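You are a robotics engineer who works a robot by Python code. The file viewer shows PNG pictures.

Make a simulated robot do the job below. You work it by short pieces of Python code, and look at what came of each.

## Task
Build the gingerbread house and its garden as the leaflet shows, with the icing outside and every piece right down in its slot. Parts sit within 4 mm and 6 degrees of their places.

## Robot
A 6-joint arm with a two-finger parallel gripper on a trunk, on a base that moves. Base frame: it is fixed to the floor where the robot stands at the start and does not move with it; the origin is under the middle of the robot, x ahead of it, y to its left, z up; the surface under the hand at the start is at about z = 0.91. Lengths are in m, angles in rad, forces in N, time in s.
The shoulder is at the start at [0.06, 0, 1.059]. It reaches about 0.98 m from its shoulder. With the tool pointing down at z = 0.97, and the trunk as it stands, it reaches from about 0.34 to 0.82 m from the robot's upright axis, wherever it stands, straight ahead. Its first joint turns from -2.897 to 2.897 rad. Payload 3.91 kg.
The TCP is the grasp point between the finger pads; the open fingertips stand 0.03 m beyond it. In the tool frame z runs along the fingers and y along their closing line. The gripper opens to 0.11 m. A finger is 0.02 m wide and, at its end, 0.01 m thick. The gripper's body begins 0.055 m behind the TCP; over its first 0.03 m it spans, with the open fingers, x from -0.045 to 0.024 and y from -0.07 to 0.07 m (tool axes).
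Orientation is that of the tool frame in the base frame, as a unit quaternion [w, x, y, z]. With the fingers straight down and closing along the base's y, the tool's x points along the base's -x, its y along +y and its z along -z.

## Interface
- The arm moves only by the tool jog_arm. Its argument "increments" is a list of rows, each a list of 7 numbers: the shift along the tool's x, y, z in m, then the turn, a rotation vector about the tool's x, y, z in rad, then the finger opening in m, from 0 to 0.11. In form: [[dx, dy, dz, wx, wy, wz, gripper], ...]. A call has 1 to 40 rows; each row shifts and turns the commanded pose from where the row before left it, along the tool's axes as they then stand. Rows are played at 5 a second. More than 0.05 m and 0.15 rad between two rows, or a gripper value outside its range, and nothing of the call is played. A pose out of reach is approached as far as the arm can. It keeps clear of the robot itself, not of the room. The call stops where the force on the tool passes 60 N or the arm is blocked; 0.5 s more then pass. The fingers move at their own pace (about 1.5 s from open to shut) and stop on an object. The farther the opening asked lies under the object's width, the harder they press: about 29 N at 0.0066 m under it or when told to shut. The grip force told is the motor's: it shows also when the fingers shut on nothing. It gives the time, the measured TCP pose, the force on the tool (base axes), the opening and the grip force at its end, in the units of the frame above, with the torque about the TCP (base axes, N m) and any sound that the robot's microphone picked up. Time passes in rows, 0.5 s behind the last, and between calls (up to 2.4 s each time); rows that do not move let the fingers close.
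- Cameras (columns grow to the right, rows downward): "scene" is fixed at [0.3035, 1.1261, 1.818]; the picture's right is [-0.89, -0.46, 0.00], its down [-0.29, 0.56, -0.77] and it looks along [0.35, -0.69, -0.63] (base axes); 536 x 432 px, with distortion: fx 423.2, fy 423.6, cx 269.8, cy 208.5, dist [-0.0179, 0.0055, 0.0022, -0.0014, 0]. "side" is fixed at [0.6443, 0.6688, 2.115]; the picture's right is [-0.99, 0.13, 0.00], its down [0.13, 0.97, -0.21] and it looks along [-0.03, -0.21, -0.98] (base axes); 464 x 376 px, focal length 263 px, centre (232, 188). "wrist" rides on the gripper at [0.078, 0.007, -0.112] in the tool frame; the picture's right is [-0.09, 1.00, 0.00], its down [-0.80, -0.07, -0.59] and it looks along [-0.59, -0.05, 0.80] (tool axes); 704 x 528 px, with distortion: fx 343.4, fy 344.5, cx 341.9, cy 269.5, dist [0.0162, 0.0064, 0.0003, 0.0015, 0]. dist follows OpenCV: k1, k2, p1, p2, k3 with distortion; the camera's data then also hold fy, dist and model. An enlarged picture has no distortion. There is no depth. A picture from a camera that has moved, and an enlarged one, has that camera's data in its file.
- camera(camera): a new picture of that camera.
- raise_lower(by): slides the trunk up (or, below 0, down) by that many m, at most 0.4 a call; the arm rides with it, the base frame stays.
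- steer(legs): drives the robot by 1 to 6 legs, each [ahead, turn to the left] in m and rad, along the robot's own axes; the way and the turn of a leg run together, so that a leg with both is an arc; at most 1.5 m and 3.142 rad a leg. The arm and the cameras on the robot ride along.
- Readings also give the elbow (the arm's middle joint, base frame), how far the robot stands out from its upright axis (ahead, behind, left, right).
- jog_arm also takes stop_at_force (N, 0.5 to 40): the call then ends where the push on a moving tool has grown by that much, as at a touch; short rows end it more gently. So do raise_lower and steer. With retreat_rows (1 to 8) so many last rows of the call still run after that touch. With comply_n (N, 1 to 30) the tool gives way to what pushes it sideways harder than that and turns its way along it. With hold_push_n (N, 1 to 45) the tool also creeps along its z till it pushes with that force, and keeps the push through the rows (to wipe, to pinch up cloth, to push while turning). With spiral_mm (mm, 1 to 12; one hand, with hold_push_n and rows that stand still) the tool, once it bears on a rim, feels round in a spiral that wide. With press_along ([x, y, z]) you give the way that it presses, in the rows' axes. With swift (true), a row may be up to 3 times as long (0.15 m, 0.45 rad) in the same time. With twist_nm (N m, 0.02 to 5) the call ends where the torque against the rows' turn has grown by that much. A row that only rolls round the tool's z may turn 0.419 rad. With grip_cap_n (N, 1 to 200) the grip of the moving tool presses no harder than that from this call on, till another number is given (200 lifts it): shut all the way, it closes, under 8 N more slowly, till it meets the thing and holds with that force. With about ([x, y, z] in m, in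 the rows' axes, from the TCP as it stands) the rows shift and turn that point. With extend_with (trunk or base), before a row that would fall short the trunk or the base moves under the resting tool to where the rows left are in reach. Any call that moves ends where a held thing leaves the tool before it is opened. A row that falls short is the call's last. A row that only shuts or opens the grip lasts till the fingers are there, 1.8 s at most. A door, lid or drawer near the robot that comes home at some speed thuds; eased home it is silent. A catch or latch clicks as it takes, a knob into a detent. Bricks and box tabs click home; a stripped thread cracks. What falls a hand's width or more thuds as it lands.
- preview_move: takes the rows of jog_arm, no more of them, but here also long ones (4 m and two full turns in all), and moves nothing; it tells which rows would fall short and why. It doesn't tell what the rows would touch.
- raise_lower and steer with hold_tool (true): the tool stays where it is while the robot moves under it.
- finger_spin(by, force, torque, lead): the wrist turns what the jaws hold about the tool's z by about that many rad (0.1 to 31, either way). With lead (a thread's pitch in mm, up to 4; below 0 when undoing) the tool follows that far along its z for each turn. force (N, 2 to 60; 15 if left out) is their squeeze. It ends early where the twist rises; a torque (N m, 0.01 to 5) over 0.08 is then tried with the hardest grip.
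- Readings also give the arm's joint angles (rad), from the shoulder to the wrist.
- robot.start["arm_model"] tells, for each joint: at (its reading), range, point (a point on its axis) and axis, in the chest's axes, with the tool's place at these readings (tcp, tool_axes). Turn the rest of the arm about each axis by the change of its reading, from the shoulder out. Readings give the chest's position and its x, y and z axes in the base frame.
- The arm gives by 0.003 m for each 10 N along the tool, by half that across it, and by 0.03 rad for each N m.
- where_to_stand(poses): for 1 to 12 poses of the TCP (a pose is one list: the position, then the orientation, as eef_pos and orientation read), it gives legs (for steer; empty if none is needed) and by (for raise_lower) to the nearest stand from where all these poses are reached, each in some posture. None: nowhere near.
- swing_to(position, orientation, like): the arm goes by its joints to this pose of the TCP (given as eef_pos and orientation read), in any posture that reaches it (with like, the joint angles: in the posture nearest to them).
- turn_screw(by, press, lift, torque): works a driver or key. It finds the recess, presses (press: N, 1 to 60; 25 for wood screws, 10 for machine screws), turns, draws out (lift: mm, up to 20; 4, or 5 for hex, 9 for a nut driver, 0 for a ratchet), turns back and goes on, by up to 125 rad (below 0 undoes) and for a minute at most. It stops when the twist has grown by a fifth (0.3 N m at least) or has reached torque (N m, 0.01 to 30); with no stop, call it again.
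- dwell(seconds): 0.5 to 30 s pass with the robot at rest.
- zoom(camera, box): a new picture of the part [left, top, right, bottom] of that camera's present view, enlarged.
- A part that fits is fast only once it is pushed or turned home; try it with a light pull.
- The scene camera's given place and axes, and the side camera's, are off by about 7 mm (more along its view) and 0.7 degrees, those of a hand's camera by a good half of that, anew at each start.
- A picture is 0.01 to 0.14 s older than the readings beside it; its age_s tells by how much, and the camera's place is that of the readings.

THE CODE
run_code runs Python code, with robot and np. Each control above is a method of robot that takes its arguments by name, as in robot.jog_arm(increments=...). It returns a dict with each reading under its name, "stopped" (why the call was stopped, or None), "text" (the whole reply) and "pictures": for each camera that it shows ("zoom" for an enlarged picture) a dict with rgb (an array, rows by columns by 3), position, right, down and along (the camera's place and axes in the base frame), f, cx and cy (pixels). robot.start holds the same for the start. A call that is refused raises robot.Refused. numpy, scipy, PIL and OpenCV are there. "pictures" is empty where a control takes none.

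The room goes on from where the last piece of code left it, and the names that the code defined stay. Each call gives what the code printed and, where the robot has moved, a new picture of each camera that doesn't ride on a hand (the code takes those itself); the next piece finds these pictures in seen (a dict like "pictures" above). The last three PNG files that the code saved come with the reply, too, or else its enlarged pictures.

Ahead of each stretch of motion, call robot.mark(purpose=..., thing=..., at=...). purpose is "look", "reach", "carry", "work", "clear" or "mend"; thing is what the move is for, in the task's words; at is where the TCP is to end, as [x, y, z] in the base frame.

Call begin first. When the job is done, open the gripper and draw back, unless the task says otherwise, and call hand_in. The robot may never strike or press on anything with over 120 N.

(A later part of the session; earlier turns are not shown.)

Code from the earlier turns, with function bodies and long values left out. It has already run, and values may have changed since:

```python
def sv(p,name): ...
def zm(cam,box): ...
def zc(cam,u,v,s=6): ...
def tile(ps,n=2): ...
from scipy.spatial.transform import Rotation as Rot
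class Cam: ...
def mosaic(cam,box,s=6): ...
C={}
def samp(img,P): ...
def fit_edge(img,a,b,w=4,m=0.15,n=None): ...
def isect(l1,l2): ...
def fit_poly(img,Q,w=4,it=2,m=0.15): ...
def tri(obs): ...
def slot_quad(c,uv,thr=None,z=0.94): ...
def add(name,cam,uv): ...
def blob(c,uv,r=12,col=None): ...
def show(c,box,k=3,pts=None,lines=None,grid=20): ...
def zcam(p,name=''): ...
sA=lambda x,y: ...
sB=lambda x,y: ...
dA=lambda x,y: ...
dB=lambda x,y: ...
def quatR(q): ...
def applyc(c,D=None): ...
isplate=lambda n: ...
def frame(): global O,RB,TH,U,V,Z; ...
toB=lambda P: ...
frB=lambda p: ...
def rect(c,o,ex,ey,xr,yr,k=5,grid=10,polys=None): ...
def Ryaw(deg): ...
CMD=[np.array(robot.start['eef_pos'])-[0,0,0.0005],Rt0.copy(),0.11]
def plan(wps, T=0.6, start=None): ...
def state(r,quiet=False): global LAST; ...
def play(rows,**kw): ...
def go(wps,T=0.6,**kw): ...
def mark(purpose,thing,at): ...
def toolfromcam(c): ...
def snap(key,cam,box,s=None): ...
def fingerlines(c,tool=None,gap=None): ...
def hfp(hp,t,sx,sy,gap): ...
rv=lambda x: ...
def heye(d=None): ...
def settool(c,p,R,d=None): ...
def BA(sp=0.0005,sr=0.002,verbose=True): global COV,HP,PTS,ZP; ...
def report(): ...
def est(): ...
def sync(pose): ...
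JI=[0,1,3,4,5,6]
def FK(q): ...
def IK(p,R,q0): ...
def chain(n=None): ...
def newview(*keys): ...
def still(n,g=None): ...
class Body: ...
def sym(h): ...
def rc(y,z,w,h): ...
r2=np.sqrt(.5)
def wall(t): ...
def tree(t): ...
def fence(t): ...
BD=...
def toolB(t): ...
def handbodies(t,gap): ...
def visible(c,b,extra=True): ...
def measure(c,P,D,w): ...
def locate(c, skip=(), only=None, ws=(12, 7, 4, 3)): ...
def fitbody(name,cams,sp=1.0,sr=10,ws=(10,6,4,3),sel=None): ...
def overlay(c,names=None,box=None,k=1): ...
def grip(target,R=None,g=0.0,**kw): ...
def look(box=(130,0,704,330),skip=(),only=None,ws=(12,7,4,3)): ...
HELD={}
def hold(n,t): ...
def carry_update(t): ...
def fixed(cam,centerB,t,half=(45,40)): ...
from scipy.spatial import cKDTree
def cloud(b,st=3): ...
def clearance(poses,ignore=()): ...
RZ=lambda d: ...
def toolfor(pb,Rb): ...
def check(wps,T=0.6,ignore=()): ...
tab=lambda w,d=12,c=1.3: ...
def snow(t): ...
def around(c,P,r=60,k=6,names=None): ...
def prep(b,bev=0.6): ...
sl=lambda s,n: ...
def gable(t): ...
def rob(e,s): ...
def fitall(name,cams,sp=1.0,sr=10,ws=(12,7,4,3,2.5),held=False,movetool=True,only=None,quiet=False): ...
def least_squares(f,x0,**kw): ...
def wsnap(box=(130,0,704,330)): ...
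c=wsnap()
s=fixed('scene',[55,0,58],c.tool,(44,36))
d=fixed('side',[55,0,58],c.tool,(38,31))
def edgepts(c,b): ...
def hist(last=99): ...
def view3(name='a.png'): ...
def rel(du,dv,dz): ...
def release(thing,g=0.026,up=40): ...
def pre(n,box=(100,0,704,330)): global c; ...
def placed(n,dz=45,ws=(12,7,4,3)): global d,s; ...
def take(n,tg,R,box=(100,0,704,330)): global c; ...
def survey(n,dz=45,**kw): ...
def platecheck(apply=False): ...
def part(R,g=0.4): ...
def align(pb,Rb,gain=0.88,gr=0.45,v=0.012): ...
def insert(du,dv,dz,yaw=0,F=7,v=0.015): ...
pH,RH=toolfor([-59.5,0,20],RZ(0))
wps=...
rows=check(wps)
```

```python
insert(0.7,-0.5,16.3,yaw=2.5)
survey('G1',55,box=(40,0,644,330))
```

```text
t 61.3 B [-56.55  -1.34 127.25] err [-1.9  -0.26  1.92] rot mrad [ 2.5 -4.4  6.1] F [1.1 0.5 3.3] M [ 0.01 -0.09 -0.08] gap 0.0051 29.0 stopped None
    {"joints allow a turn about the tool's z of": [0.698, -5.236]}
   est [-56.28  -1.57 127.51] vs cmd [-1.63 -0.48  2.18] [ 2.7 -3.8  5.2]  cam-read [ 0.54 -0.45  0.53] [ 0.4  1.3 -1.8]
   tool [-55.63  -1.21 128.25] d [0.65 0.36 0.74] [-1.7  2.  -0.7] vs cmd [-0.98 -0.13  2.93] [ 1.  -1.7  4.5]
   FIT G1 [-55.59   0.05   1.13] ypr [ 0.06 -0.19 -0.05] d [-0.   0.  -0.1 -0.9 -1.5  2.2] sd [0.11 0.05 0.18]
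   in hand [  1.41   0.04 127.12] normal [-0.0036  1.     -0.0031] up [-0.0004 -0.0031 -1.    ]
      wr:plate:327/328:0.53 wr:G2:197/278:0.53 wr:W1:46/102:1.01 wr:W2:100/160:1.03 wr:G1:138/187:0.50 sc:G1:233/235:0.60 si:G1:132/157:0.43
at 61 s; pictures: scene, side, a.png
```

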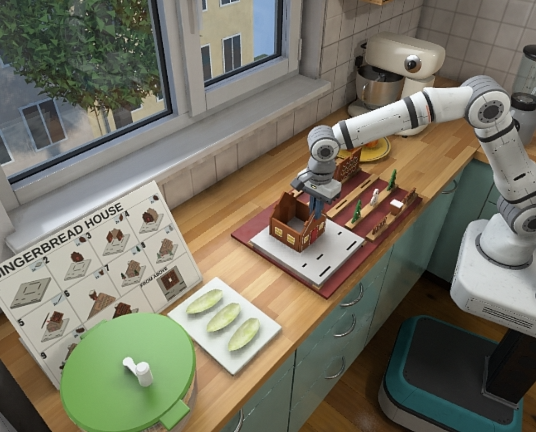

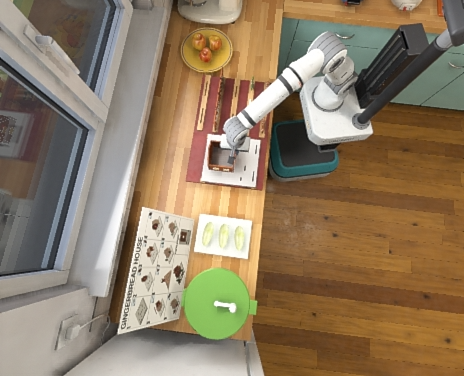

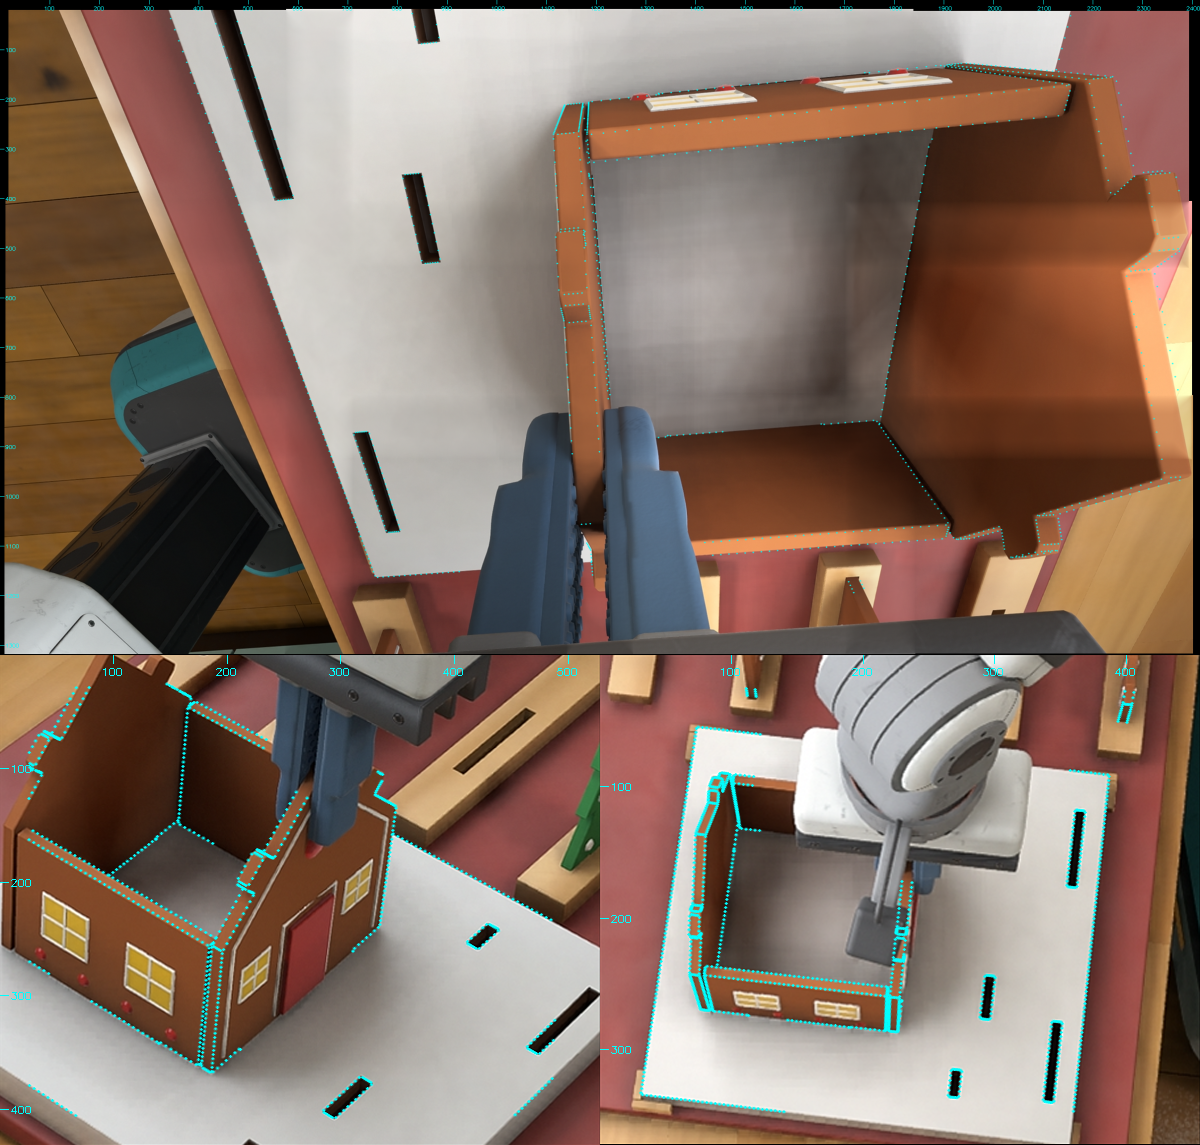

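```python
release('front gable wall'); sync(est())
def roofgrasp(fs,phi,f,sdown,xoff=0):
    # tool pose in the roof's frame; the finger's tip point (xoff,0,30) lies at front offset f, sdown under the top edge
    ph=np.radians(phi); F=np.array([0,fs,0.]); dn=np.array([0,0,-1.]); z=np.cos(ph)*dn-np.sin(ph)*F; x=np.cos(ph)*F+np.sin(ph)*dn; R=np.stack([x,np.cross(z,x),z],1)
    return F*f+dn*sdown-R@[xoff,0,30],R
def ontool(pb,Rb,G): return frB(np.array(pb)+Rb@G[0]),RB@Rb@G[1]
RR=np.array([[0,r2,-r2],[-1,0,0],[0,r2,r2]]).T; RL=np.array([[0,-r2,-r2],[1,0,0],[0,-r2,r2]]).T
nR=-RR[:,0]; nL=-RL[:,0]; APEX=np.array([-0.2,0.3,130.5])
G_R1=roofgrasp(1,20,15,38); G_R2=roofgrasp(-1,18,60,48,-10)
q0=np.array(LAST['joint angles'])[JI]
for nm,T in [('R1 pick',ontool(BD['R1'].p,np.eye(3),G_R1)),('R1 place',ontool(APEX+2.7*nR,RR,G_R1)),('R1 hover',ontool(APEX+50*nR,RR,G_R1)),('R2 pick',ontool(BD['R2'].p,np.eye(3),G_R2)),('R2 place',ontool(APEX+2.7*nL,RL,G_R2)),('R2 hover',ontool(APEX+50*nL,RL,G_R2))]:
    print(nm,toB(T[0]).round(1),IK(*T,np.r_[q0[:5],0]).round(2))
pG,RG=ontool([55.15,-208,82.2],np.eye(3),G_R1); zt=RG[:,2]
wps=[(rel(0,0,48),None,0.026,0.12),(frB([-30,-50,190]),part(RG,0.3),None,0.2),(pG-zt*0.085,RG,None,0.2),(pG-zt*0.025,None,None,0.12),(pG,None,0.018,0.06)]
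rows=check(wps)
```

```text
t 61.8 B [-56.65  -0.96 125.05] err [-1.02  0.26 -3.21] rot mrad [ 1.5 -2.7  1.6] F [ 0.1 -0.4  0.3] M [ 0.    0.03 -0.02] gap 0.0263 0.1 stopped None
    {'mean force': [0.19, -0.35, 1.07], "joints allow a turn about the tool's z of": [0.698, -5.236]}
   est [-56.01  -1.09 124.39] vs cmd [-0.38  0.12 -3.86] [ 1.8 -3.4  1.9]  cam-read [ 1.28 -0.27 -1.3 ] [ 0.6 -1.3  0.4]
R1 pick [  55.2 -182.8   72.4] [-0.25  0.65  1.42 -0.32  1.25  2.2 ]
R1 place [-25.5  -8.5 125.5] [-0.69  0.78  1.21 -0.73  1.61  0.94]
R1 hover [-25.5 -42.  158.9] [-0.66  0.67  1.3  -0.75  1.6   0.91]
R2 pick [  55.  -436.4   59.9] [ 0.42  0.51  1.7   0.37  1.01 -1.95]
R2 place [-79.   18.2 116.5] [-0.44  0.31  2.04  1.54  0.32 -0.57]
R2 hover [-79.   51.6 149.9] [-0.5   0.3   1.94  1.22  0.3  -0.2 ]
15 rows; clear: /9G1 /9G1 /7G1 /15G1 /38G1 /55G1 /- /46R1 /30R1 /14R1 /9R1 /8R1 /7R1 /6R1 /5R1
every row is in reach
at 62 s; pictures: scene, side
```

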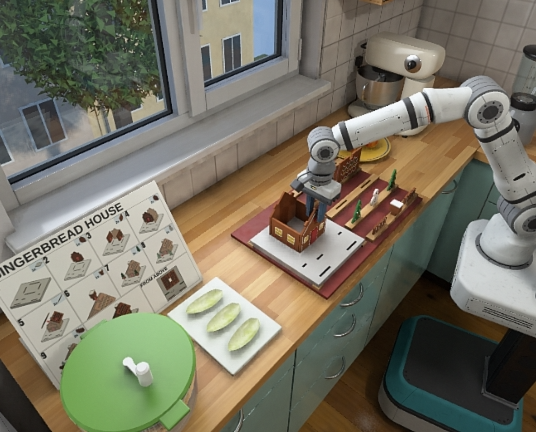

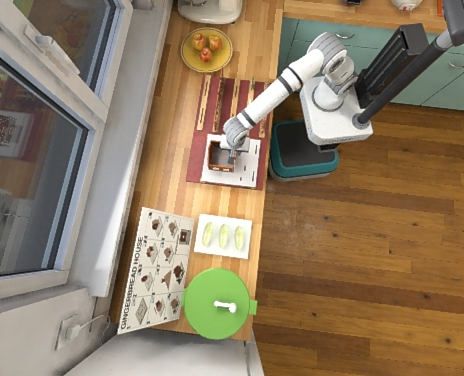

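```python
wps=[(rel(0,0,55),None,0.026,0.12),(frB([-35,-40,200]),part(RG,0.25),None,0.2),(pG-zt*0.085,RG,None,0.2),(pG-zt*0.025,None,None,0.12),(pG,None,0.018,0.06)]
rows=check(wps)
def camclear(poses):
    T=cKDTree(np.vstack([b.w(cloud(b)) for n,b in BD.items() if n not in HELD])); Q=np.array([[x,y,z] for x in (60,80,108) for y in (-15,7,30) for z in (-100,-120,-145)])
    print('cam clear',min(T.query(toolB((p,R))[0]+Q@toolB((p,R))[1].T)[0].min() for p,R,g in poses).round(0))
camclear(plan(wps)[1])
mark('reach','right roof panel',pG); play(rows+still(1,0.018))
pre('R1',box=(0,0,604,330)); placed('G1',60,ws=(24,16,10,6,4))
```

```text
15 rows; clear: /9G1 /9G1 /8G1 /20G1 /40G1 /57G1 /- /51R1 /33R1 /16R1 /9R1 /8R1 /7R1 /6R1 /5R1
every row is in reach
cam clear 26.0
t 65.4 B [  55.83 -183.09   72.85] err [ 0.68 -0.35  0.45] rot mrad [ 4.6  4.7 -2.6] F [-0.1 -0.2  0. ] M [ 0.   -0.01  0.  ] gap 0.0173 0.1 stopped None
    {"joints allow a turn about the tool's z of": [0.698, -5.061]}
   est [  55.32 -183.37   72.39] vs cmd [ 0.17 -0.63  0.  ] [ 3.9  4.5 -3.2]  cam-read [-1.01 -0.55 -0.9 ] [-1.3 -0.6 -1.2]
   tool [  55.53 -183.77   71.91] d [ 0.21 -0.4  -0.49] [-0.4 -0.8 -1.2] vs cmd [ 0.38 -1.03 -0.48] [ 3.5  3.6 -4.4]
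      wr:plate:11/11:0.16 wr:R1:139/201:1.09 wr:R2:26/26:0.84 wr:T1:25/49:0.81 wr:S:88/125:0.99 wr:F2:10/10:0.73
   FIT G1 [-55.49   0.04   0.56] ypr [-0.19  0.27  0.08] d [ 0.1 -0.  -0.6  2.2  7.9 -4.3] sd [0.16 0.24 0.23]
      sc:G1:275/295:0.44 si:G1:239/266:0.51
at 65 s; pictures: scene, side, a.png, b.png
```

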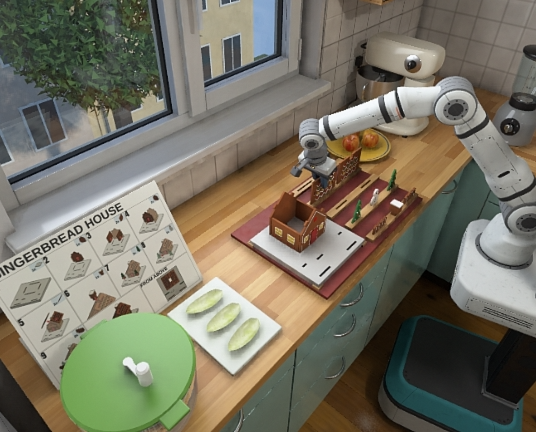

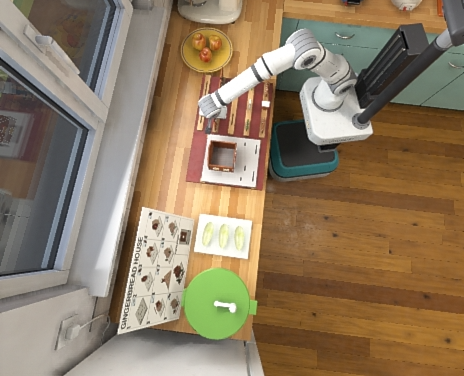

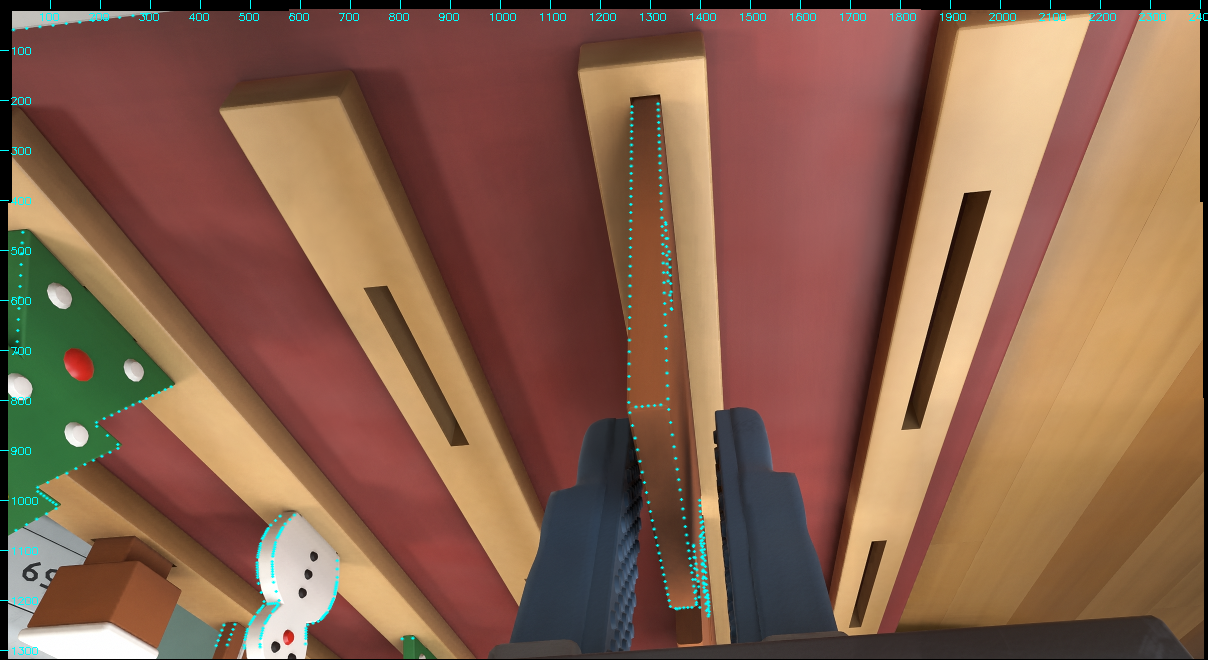

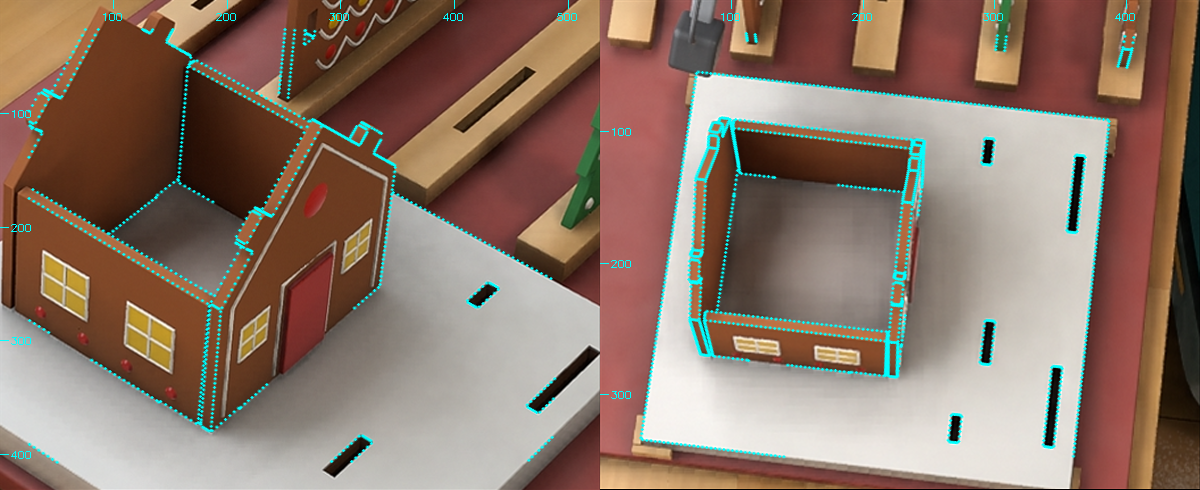

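```python
take('R1',toB(CMD[0])+[-0.3,0.3,0],part(RG,0.4),box=(0,0,604,330)); H0=dict(HELD)
def roofseat(side):
    Rb=RR if side<0 else RL; n=-Rb[:,0]; y,z=sl(49.8,2.7)
    a=BD['G1'].w([0,side*y,z]); b=BD['G2'].w([0,-side*y,z]); e=(b-a)/np.linalg.norm(b-a)*side
    x=Rb[:,0]-e*(Rb[:,0]@e); x/=np.linalg.norm(x); R=np.stack([x,e,np.cross(x,e)],1)
    return (a+b)/2+R[:,2]*49.7,R
pS,RS=roofseat(-1); print(pS,RS)
def roofoff(n):
    b=BD[n]
    for y in (55,-55):
        q=RS.T@(b.w([0,y,-49.7])-pS)-[0,y,-49.7]; print('   hole u=%+d: lift %.2f  du %.2f  upslope %.2f'%(round(y*RS[0,1]),-q[0],q[1]*RS[0,1],q[2]))
    print('   rot mrad (normal,ridge,slope)',(Rot.from_matrix(RS.T@b.R).as_rotvec()*1000).round(1))
def mixR(A,B,t): return rv(Rot.from_matrix(B@A.T).as_rotvec()*t)@A
wps=[(rel(0,0,20),None,0,0.05),(rel(0,3,55),None,0,0.15),(*toolfor([25,-125,190],mixR(np.eye(3),RS,0.6)),0,0.15),(*toolfor(pS+nR*55,RS),0,0.15),(*toolfor(pS+nR*30,RS),0,0.1),(*toolfor(pS+nR*16,RS),0,0.04)]
rows=check(wps); camclear(plan(wps)[1])
```

```text
t 66.9 B [  54.13 -183.32   73.15] err [-1.1   0.15  1.24] rot mrad [ 1.3  2.7 10.2] F [-0.1  0.2  0.2] M [ 0.07 -0.01  0.01] gap 0.0057 28.7 stopped None
    {'mean force': [-0.08, -0.22, -0.38], "joints allow a turn about the tool's z of": [0.698, -5.061]}
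   est [  55.04 -183.26   73.16] vs cmd [-0.19  0.21  1.25] [1.1 2.4 9.3]  cam-read [1.81 0.12 0.03] [-0.4 -0.6 -1.7]
   tool [  55.33 -183.5    72.89] d [ 0.29 -0.24 -0.27] [-0.  -1.1 -1.2] vs cmd [ 0.1  -0.03  0.98] [1.1 1.4 8.1]
   FIT R1 [  55.08 -207.98   82.14] ypr [ 0.06  0.2  -0.11] d [-0.1  0.  -0.  -0.8  1.3  2.8] sd [0.19 0.23 0.22]
      wr:T1:26/49:0.73 wr:S:91/130:1.00 wr:F2:12/12:0.86 wr:R1:78/119:0.24
   held R1 [-26.16  -0.41  -0.4 ] normal [-0.0042  1.      0.0015] up [-0.3372  0.     -0.9414]
[ -0.3866  -1.6775 132.1946] [[-0.0031 -1.     -0.007 ]
 [ 0.7071 -0.0072  0.7071]
 [-0.7071 -0.0028  0.7071]]
22 rows; clear: 1rk1/34G2 0rk1/38G2 5rk1/47G2 15R2/- 18R2/- 22R2/- 28R2/59G2 35R2/- 43R2/- 54R2/- -/58G2 -/56G2 -/58G2 -/53G1 57G1/38G1 52G1/30G1 45G1/30G1 34G1/29G1 22G2/18G1 13G2/13G1 9G2/12G1 7G2/11G1
every row is in reach
cam clear 29.0
at 67 s; pictures: scene, side, a.png
```

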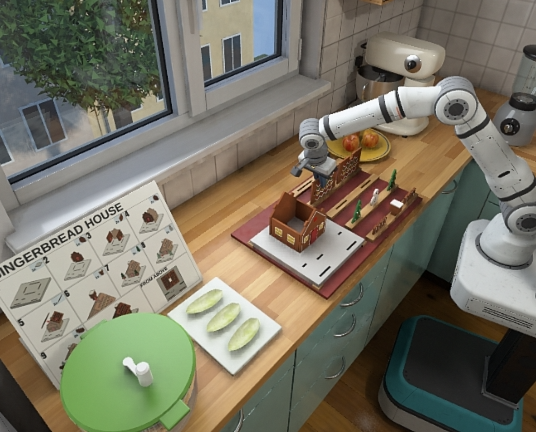

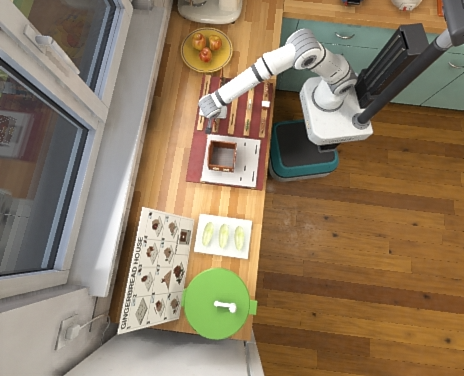

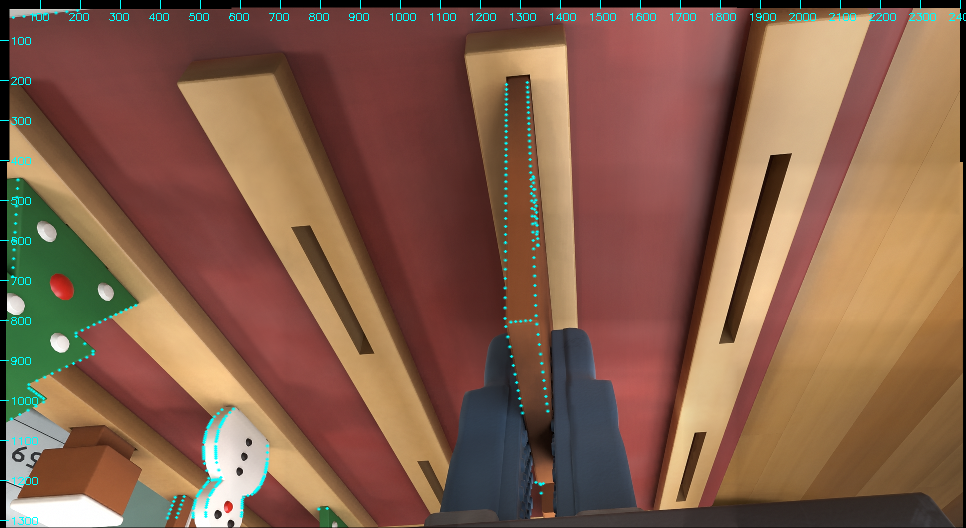

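```python
mark('carry','right roof panel',toolfor(pS,RS)[0])
play(rows+still(1))
survey('R1',-45,box=(60,0,704,330)); roofoff('R1')
```

```text
t 71.9 B [-23.74 -19.76 134.85] err [ 1.08 -0.3  -1.87] rot mrad [-3.5 -7.6 -7.8] F [0.6 0.9 0. ] M [0.   0.   0.01] gap 0.0054 29.3 stopped None
    {"joints allow a turn about the tool's z of": [1.92, -3.84]}
   est [-23.74 -19.11 134.26] vs cmd [ 1.08  0.35 -2.46] [-2.8 -6.3 -8.1]  cam-read [-0.01  1.28 -1.17] [ 1.4  2.7 -0.6]
   tool [-24.37 -19.79 134.72] d [-0.63 -0.67  0.45] [-0.7  0.5  1.5] vs cmd [ 0.44 -0.33 -2.  ] [-3.5 -5.8 -6.5]
   FIT R1 [  0.53 -13.46 141.22] ypr [90.   45.12  0.01] d [-0.2  0.2  0.3 -3.3  6.7 -4.8] sd [0.11 0.05 0.22]
   in hand [-26.51  -0.13   0.03] normal [ 0.0006  1.     -0.0018] up [-0.3435 -0.0014 -0.9391]
      wr:plate:30/32:1.23 wr:G1:187/256:1.11 wr:R2:276/295:0.54 wr:W1:34/40:0.50 wr:W2:34/65:1.44 wr:R1:109/178:0.76 sc:R1:97/118:0.57 si:R1:192/202:0.36
   hole u=-55: lift 14.65  du 0.51  upslope -1.56
   hole u=+55: lift 14.99  du 0.50  upslope -2.35
   rot mrad (normal,ridge,slope) [ 7.2  2.1 -3.1]
at 72 s; pictures: scene, side, a.png
```

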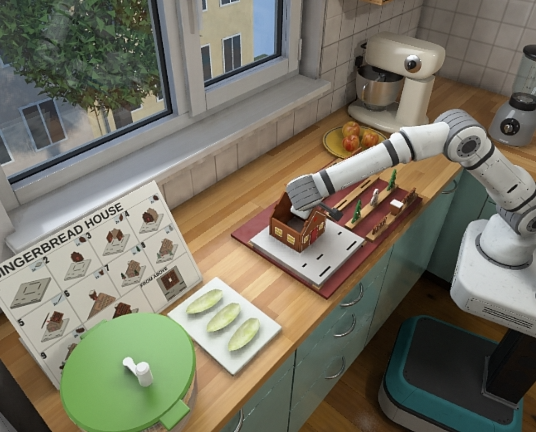

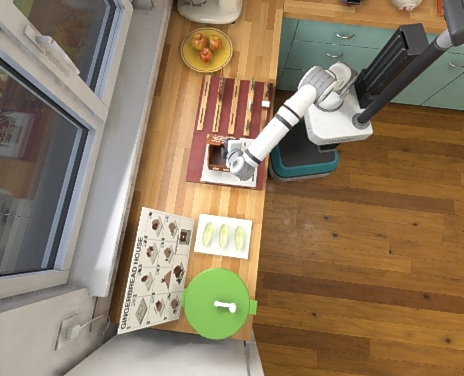

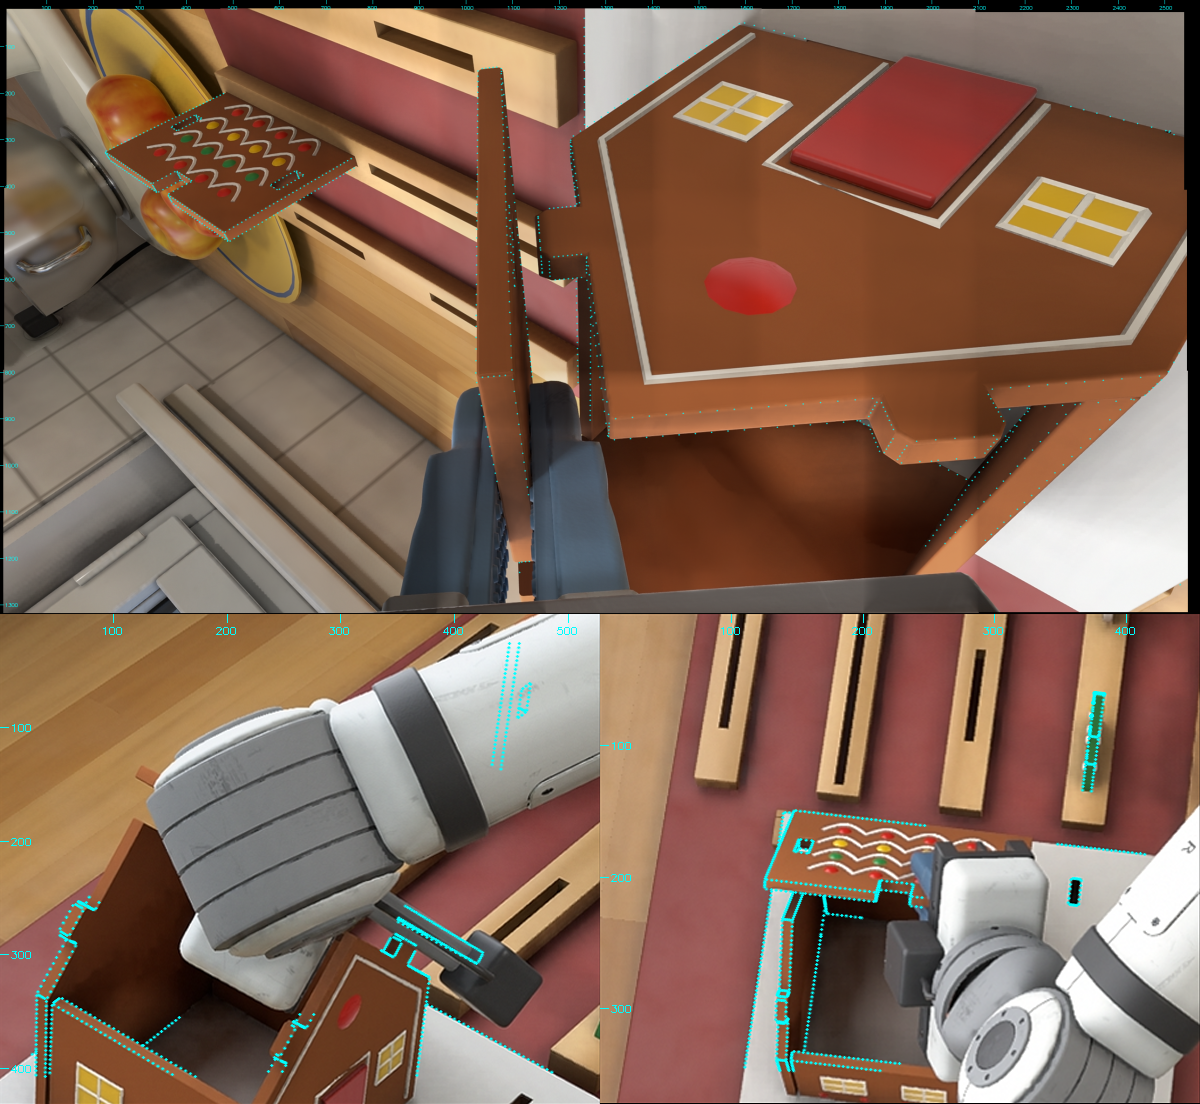

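```python
def survey2(n,dz,box,use='cd',sp=(.5,.3,.5),sr=(4,4,4)):
    global c,s,d
    if n in H0 and n in HELD: HELD[n]=H0[n]
    c=wsnap(box); carry_update(c.tool); ce=BD[n].w([0,0,dz]); s=fixed('scene',ce,c.tool,(44,36)); d=fixed('side',ce,c.tool,(38,31))
    fitall(None,[c],ws=(14,8,4),quiet=True); fitall(n,[dict(c=c,s=s,d=d)[k] for k in use],sp=sp,sr=sr,held=True); sync(c.tool); view3()
HELD['R1']=H0['R1']; fitall('R1',[c,d],sp=(.5,.3,.5),sr=(4,4,4),held=True); sync(c.tool); roofoff('R1')
align(pS+nR*10,RS,gain=0.85,gr=0.5)
survey2('R1',-45,(60,0,704,330)); roofoff('R1')
```

```text
tool [-24.28 -19.76 134.65] d [-0.53 -0.65  0.38] [-1.   1.   1.4] vs cmd [ 0.1   0.03 -0.07] [-0.3  0.5 -0.1]
   FIT R1 [  0.26 -13.41 141.45] ypr [89.74 44.94 -0.44] d [-0.   0.2  0.  -5.3  1.6 -0.3] sd [0.12 0.04 0.2 ]
   in hand [-26.24  -0.33  -0.32] normal [-0.0039  1.     -0.0038] up [-0.3388 -0.0049 -0.9408]
      wr:plate:30/32:1.39 wr:G1:185/256:0.78 wr:R2:275/295:0.53 wr:W1:33/40:0.72 wr:W2:33/64:1.39 wr:R1:125/178:0.35 si:R1:188/203:0.34
   hole u=-55: lift 14.44  du 0.46  upslope -1.61
   hole u=+55: lift 15.14  du 0.46  upslope -1.90
   rot mrad (normal,ridge,slope) [ 2.6 -1.1 -6.4]
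t 72.8 B [-24.55 -14.18 134.65] err [0.27 1.7  1.82] rot mrad [ 1.3 -2.2  4. ] F [ 0.   0.2 -1. ] M [ 0.03 -0.01  0.02] gap 0.0054 28.9 stopped None
    {"joints allow a turn about the tool's z of": [2.094, -3.84]}
   est [-24.77 -14.79 134.2 ] vs cmd [0.05 1.09 1.38] [ 1.7 -1.9  4.4]  cam-read [-0.44 -1.22 -0.88] [0.8 0.6 0.8]
   tool [-25.11 -14.97 133.66] d [-0.34 -0.18 -0.55] [-0.9  0.6  0.9] vs cmd [-0.3   0.91  0.83] [ 0.8 -1.3  5.3]
   FIT R1 [ -0.42  -8.33 140.4 ] ypr [90.3  45.21 -0.23] d [-0.2  0.1  0.  -1.   4.3 -2.9] sd [0.1  0.07 0.25]
   in hand [-26.44  -0.24  -0.26] normal [-0.0012  1.      0.0006] up [-0.3413  0.0001 -0.94  ]
      wr:plate:28/33:1.34 wr:G1:176/258:1.22 wr:R2:278/295:0.59 wr:W1:22/25:0.53 wr:W2:40/70:1.18 wr:R1:105/175:0.76 si:R1:195/203:0.40
   hole u=-55: lift 10.72  du -0.02  upslope 1.06
   hole u=+55: lift 10.66  du -0.02  upslope 1.14
   rot mrad (normal,ridge,slope) [-0.7  3.6  0.6]
at 73 s; pictures: scene, side, a.png
```

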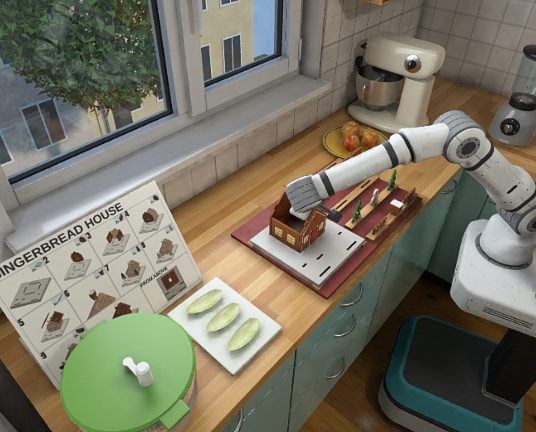

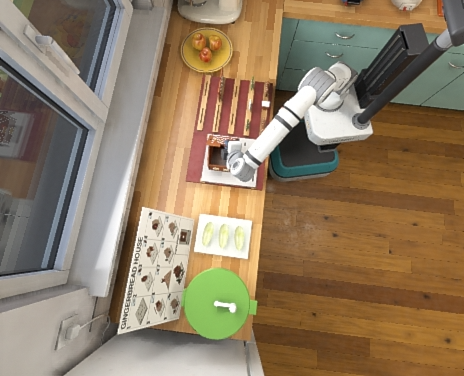

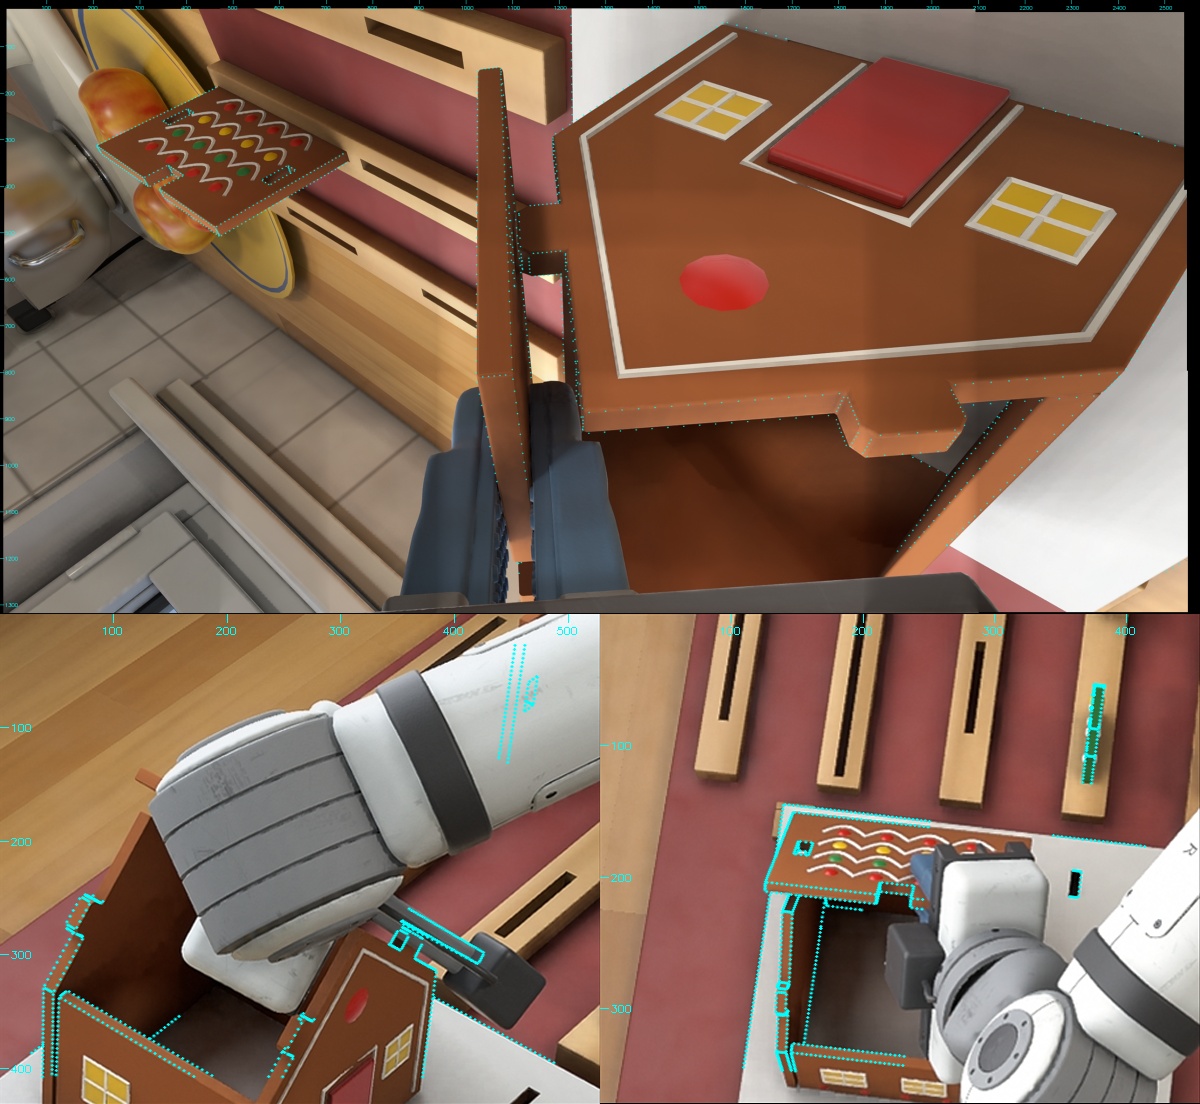

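```python
def roofin(du,ds,dn,F=4,v=0.012):
    a=np.array([du,0,0])+RS[:,2]*ds; n=RS[:,0]
    r1,P=plan([(rel(*(a+n*0.4)),None,None,0.02)],T=0.02); r2_,_=plan([(rel(*(a+n*2)),None,None,0.007),(rel(*(a+n*dn)),None,None,v)],T=0.1,start=list(P[-1]))
    return play(r1+r2_,stop_at_force=F)
roofin(0.2,-0.7,11.5)
survey2('R1',-45,(60,0,704,330)); roofoff('R1')
```

```text
t 74.5 B [-24.67  -9.67 124.95] err [ 0.27 -2.34 -0.08] rot mrad [ 0.5 -0.9 -1.3] F [ 0.3 -0.4  1. ] M [ 0.01  0.   -0.05] gap 0.0054 29.2 stopped None
    {"joints allow a turn about the tool's z of": [1.92, -3.84]}
   est [-24.88  -8.97 125.27] vs cmd [ 0.07 -1.64  0.24] [ 1.7 -0.8 -0.6]  cam-read [-0.41  1.41  0.65] [2.5 0.2 1.3]
   tool [-25.07  -8.97 125.41] d [-0.2   0.    0.14] [-1.7  1.   0.2] vs cmd [-0.13 -1.63  0.38] [ 0.1  0.2 -0.4]
   FIT R1 [ -0.63  -2.29 132.36] ypr [90.12 45.25 -0.48] d [-0.1  0.  -0.2  0.5  1.8 -1.3] sd [0.13 0.06 0.28]
   in hand [-26.27  -0.34  -0.52] normal [-0.0028  1.      0.002 ] up [-0.3389  0.0009 -0.9408]
      wr:plate:28/32:0.35 wr:G1:142/220:0.91 wr:R2:277/295:0.54 wr:R1:79/139:0.47 si:R1:184/193:0.36
   hole u=-55: lift 0.68  du -0.11  upslope -0.47
   hole u=+55: lift 0.85  du -0.11  upslope -0.16
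   rot mrad (normal,ridge,slope) [-2.8  4.3 -1.5]
at 75 s; pictures: scene, side, a.png
```

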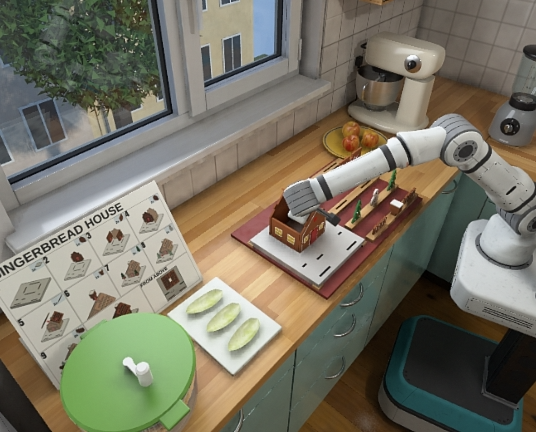

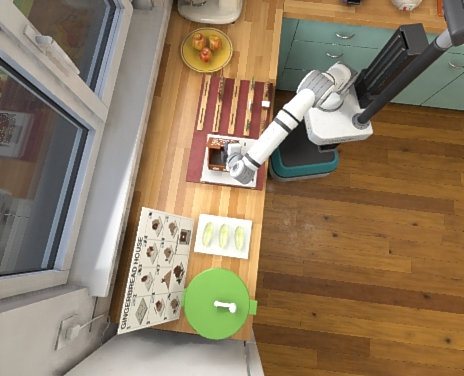

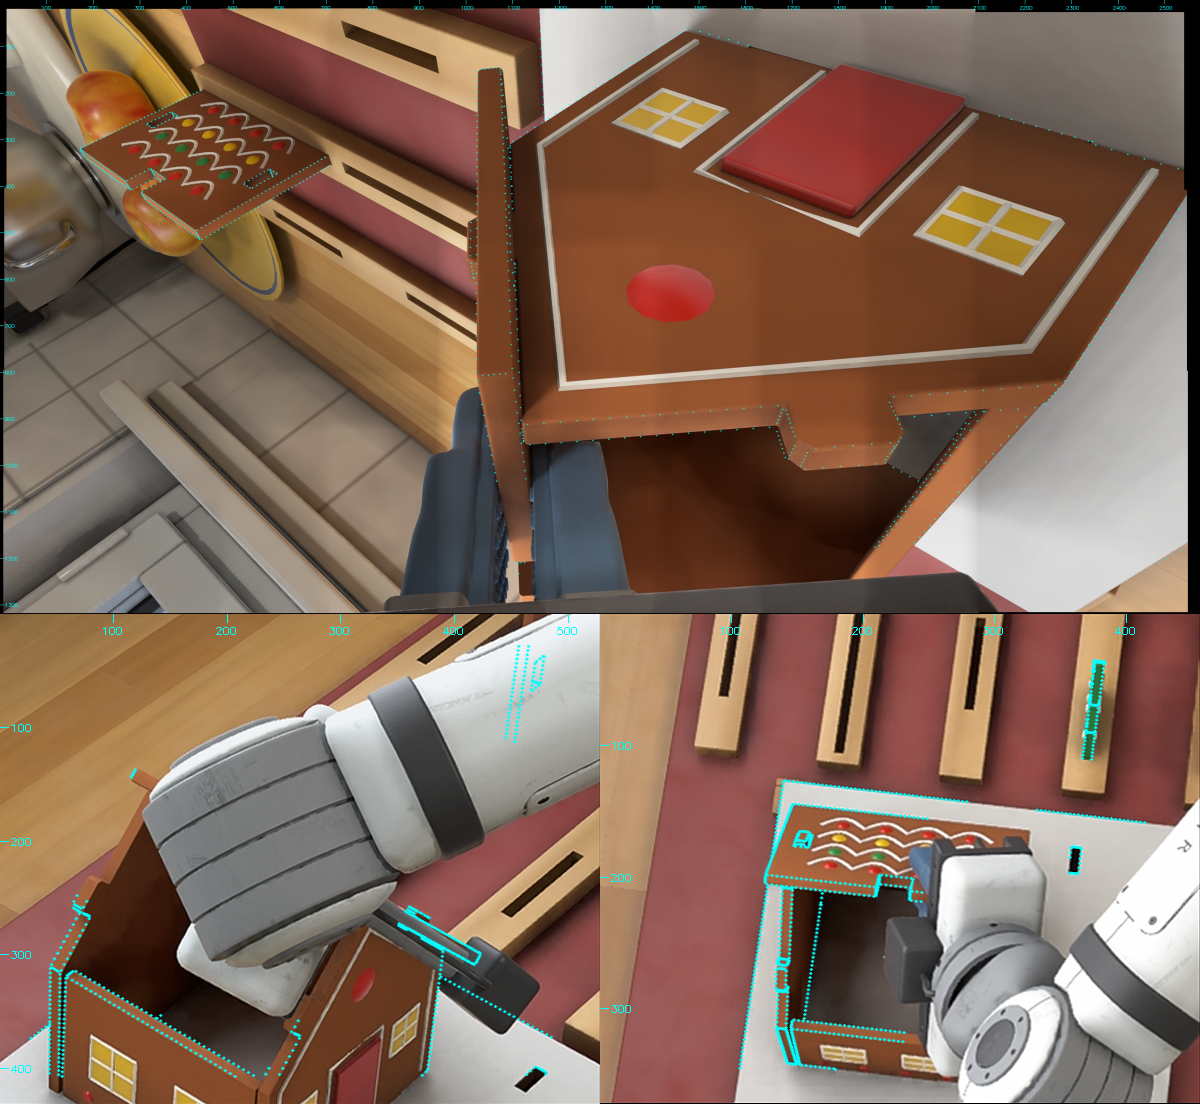

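```python
mark('clear','right roof panel',rel(*(RS[:,2]*55))); HELD.clear(); play(still(1,0.022)); sync(est())
sd_=lambda u,v:(C['side0'],((u-178)*6,(v-62)*6)); sc_=lambda u,v:(C['scene0'],((u-222)*6,(v-125)*6))
for nm,a,b in [('apple near',(206,54),(351,141)),('apple r',(215,40),(370,136)),('mixer base',(237,21),(408,128))]:
    P,e=tri([sd_(*a),sc_(*b)]); print(nm,toB(P).round(0),e)
print('mixer head',[toB(C['scene0'].onplane(sc_(415,62)[1],frB([0,v,0]),V)).round(0) for v in (-700,-750)])
pG,RG=ontool([55.05,-357.8,82.3],np.eye(3),G_R2); zt=RG[:,2]; R0=CMD[1].copy()
wps=[(rel(*(RS[:,2]*58)),None,0.022,0.11),(frB([-20,30,215]),mixR(R0,RG,0.1),0.026,0.2),(frB([10,-150,225]),mixR(R0,RG,0.55),None,0.2),(pG-zt*0.1,RG,None,0.2),(pG-zt*0.025,None,None,0.12),(pG,None,0.018,0.06)]
rows=check(wps); camclear(plan(wps)[1])
sv(zm('side',[150,0,304,125]),'a.png')
```

```text
t 75.5 B [-25.28  -6.93 125.25] err [-0.2   2.03 -0.17] rot mrad [-2.5  3.9 -3.5] F [0.4 0.3 0.3] M [-0.04 -0.01  0.01] gap 0.0217 0.0 stopped None
    {'mean force': [-0.02, -0.48, 0.74], "joints allow a turn about the tool's z of": [1.92, -3.84]}
   est [-25.23  -7.42 124.88] vs cmd [-0.16  1.55 -0.53] [-2.1  5.4 -2.6]  cam-read [ 0.09 -0.97 -0.73] [0.8 2.9 1.9]
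apple near [ 155. -532.   17.] [1.871371545187526, 1.8713715451876765]
apple r [ 123. -621.   14.] [2.758743905704784, 2.758743905705014]
mixer base [  20. -719.   48.] [0.16039276833793004, 0.1603927683378314]
mixer head [array([  47., -700.,  308.]), array([  68., -750.,  288.])]
26 rows; clear: /6R1 /6R1 /6R1 /14R1 /30R1 /37R1 /46R1 /- /- /- /- /- /- /- /- /- /60R2 /51R2 /44R2 /33R2 /16R2 /9R2 /8R2 /7R2 /6R2 /5R2
every row is in reach
cam clear 84.0
at 76 s; pictures: scene, side, a.png
```

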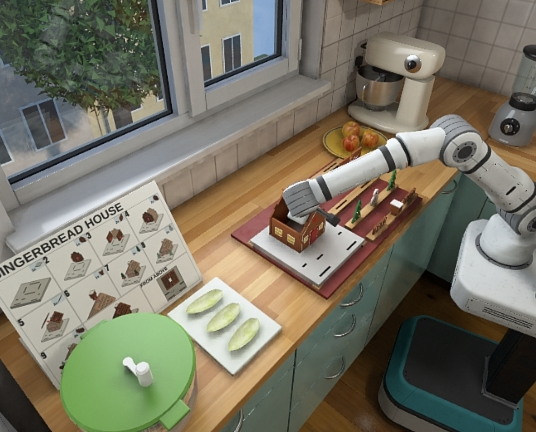

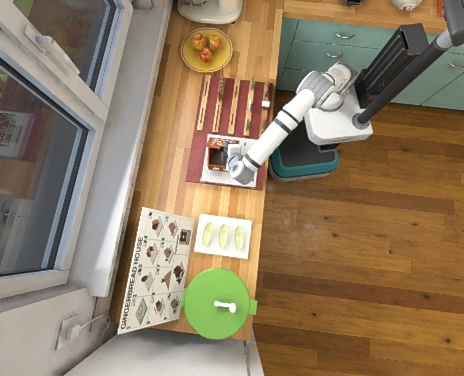

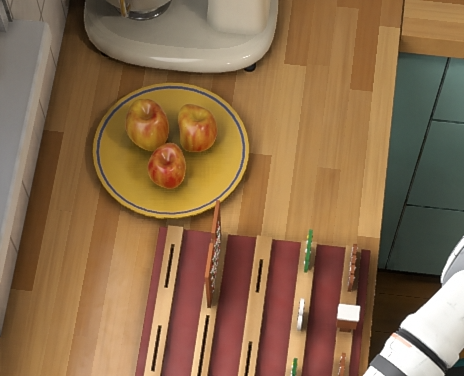

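```python
wps=[(rel(*(RS[:,2]*58)),None,0.022,0.11),(frB([-20,30,205]),mixR(R0,RG,0.1),0.026,0.2),(frB([10,-150,215]),mixR(R0,RG,0.55),None,0.2),(pG+[0,0,0.1],RG,None,0.2),(pG+[0,0,0.022],None,None,0.12),(pG,None,0.018,0.05)]
rows=check(wps)
mark('reach','left roof panel',pG); play(rows+still(1,0.018))
pre('R2',box=(100,0,704,330)); placed('R1',-45,ws=(24,16,10,6,4)); roofoff('R1')
for n in ['G1','G2']: fitall(n,[s,d],sp=0.3,sr=10,ws=(10,6,4))
print('target',toB(pG),'tip corner',toB(CMD[0]+CMD[1]@[-.01,0,.03]),'roof edge',BD['R2'].w([0,-68,-48]))
```

```text
26 rows; clear: /6R1 /6R1 /6R1 /12R1 /25R1 /28R1 /35R1 /49R1 /- /- /- /- /- /- /- /- /59R2 /50R2 /36R2 /21R2 /9R2 /9R2 /8R2 /7R2 /6R2 /5R2
every row is in reach
t 81.3 B [  54.57 -434.52   59.35] err [-0.48  2.06 -0.4 ] rot mrad [5.  1.2 3.2] F [ 0.3 -0.2 -0.3] M [-0.02 -0.01  0.02] gap 0.0175 0.1 stopped None
    {"joints allow a turn about the tool's z of": [4.887, -1.047]}
   est [  55.11 -434.64   58.92] vs cmd [ 0.06  1.94 -0.82] [4.2 1.1 4.3]  cam-read [ 1.08 -0.24 -0.85] [-1.6 -0.1  2.1]
   tool [  53.69 -434.95   58.73] d [-1.42 -0.32 -0.19] [-0.1 -0.3  1.6] vs cmd [-1.36  1.63 -1.01] [4.1 0.8 5.9]
      wr:R2:53/72:0.39 wr:T2:66/118:0.42 wr:S:11/16:0.78 wr:F2:10/10:0.57
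   FIT R1 [ -0.62  -2.57 131.44] ypr [89.99 45.05 -0.02] d [ 0.  -0.3 -0.9  3.5  5.7 -8. ] sd [0.14 0.17 0.2 ]
      sc:R1:302/310:0.42 si:R1:356/363:0.44
   hole u=-55: lift -0.04  du -0.57  upslope -0.78
   hole u=+55: lift 0.31  du -0.58  upslope -1.53
   rot mrad (normal,ridge,slope) [ 6.8  0.8 -3.2]
   FIT G1 [-55.34   0.15   0.36] ypr [-0.13  0.28 -0.09] d [ 0.1  0.1 -0.2 -2.9  0.2  1.1] sd [0.18 0.22 0.2 ]
      sc:G1:188/194:0.34 si:G1:153/171:0.50
   FIT G2 [54.79  0.46  0.85] ypr [179.49  -0.02   0.19] d [ 0.  -0.1  0.1 -1.9 -4.7 -5.1] sd [0.23 0.22 0.2 ]
      sc:G2:250/258:0.57 si:G2:209/219:0.44
target [  55.05   -436.5811   59.7415] tip corner [  53.5577 -416.0704   33.3681] roof edge [  54.9095 -425.6699   34.4485]
at 81 s; pictures: scene, side, a.png, b.png
```

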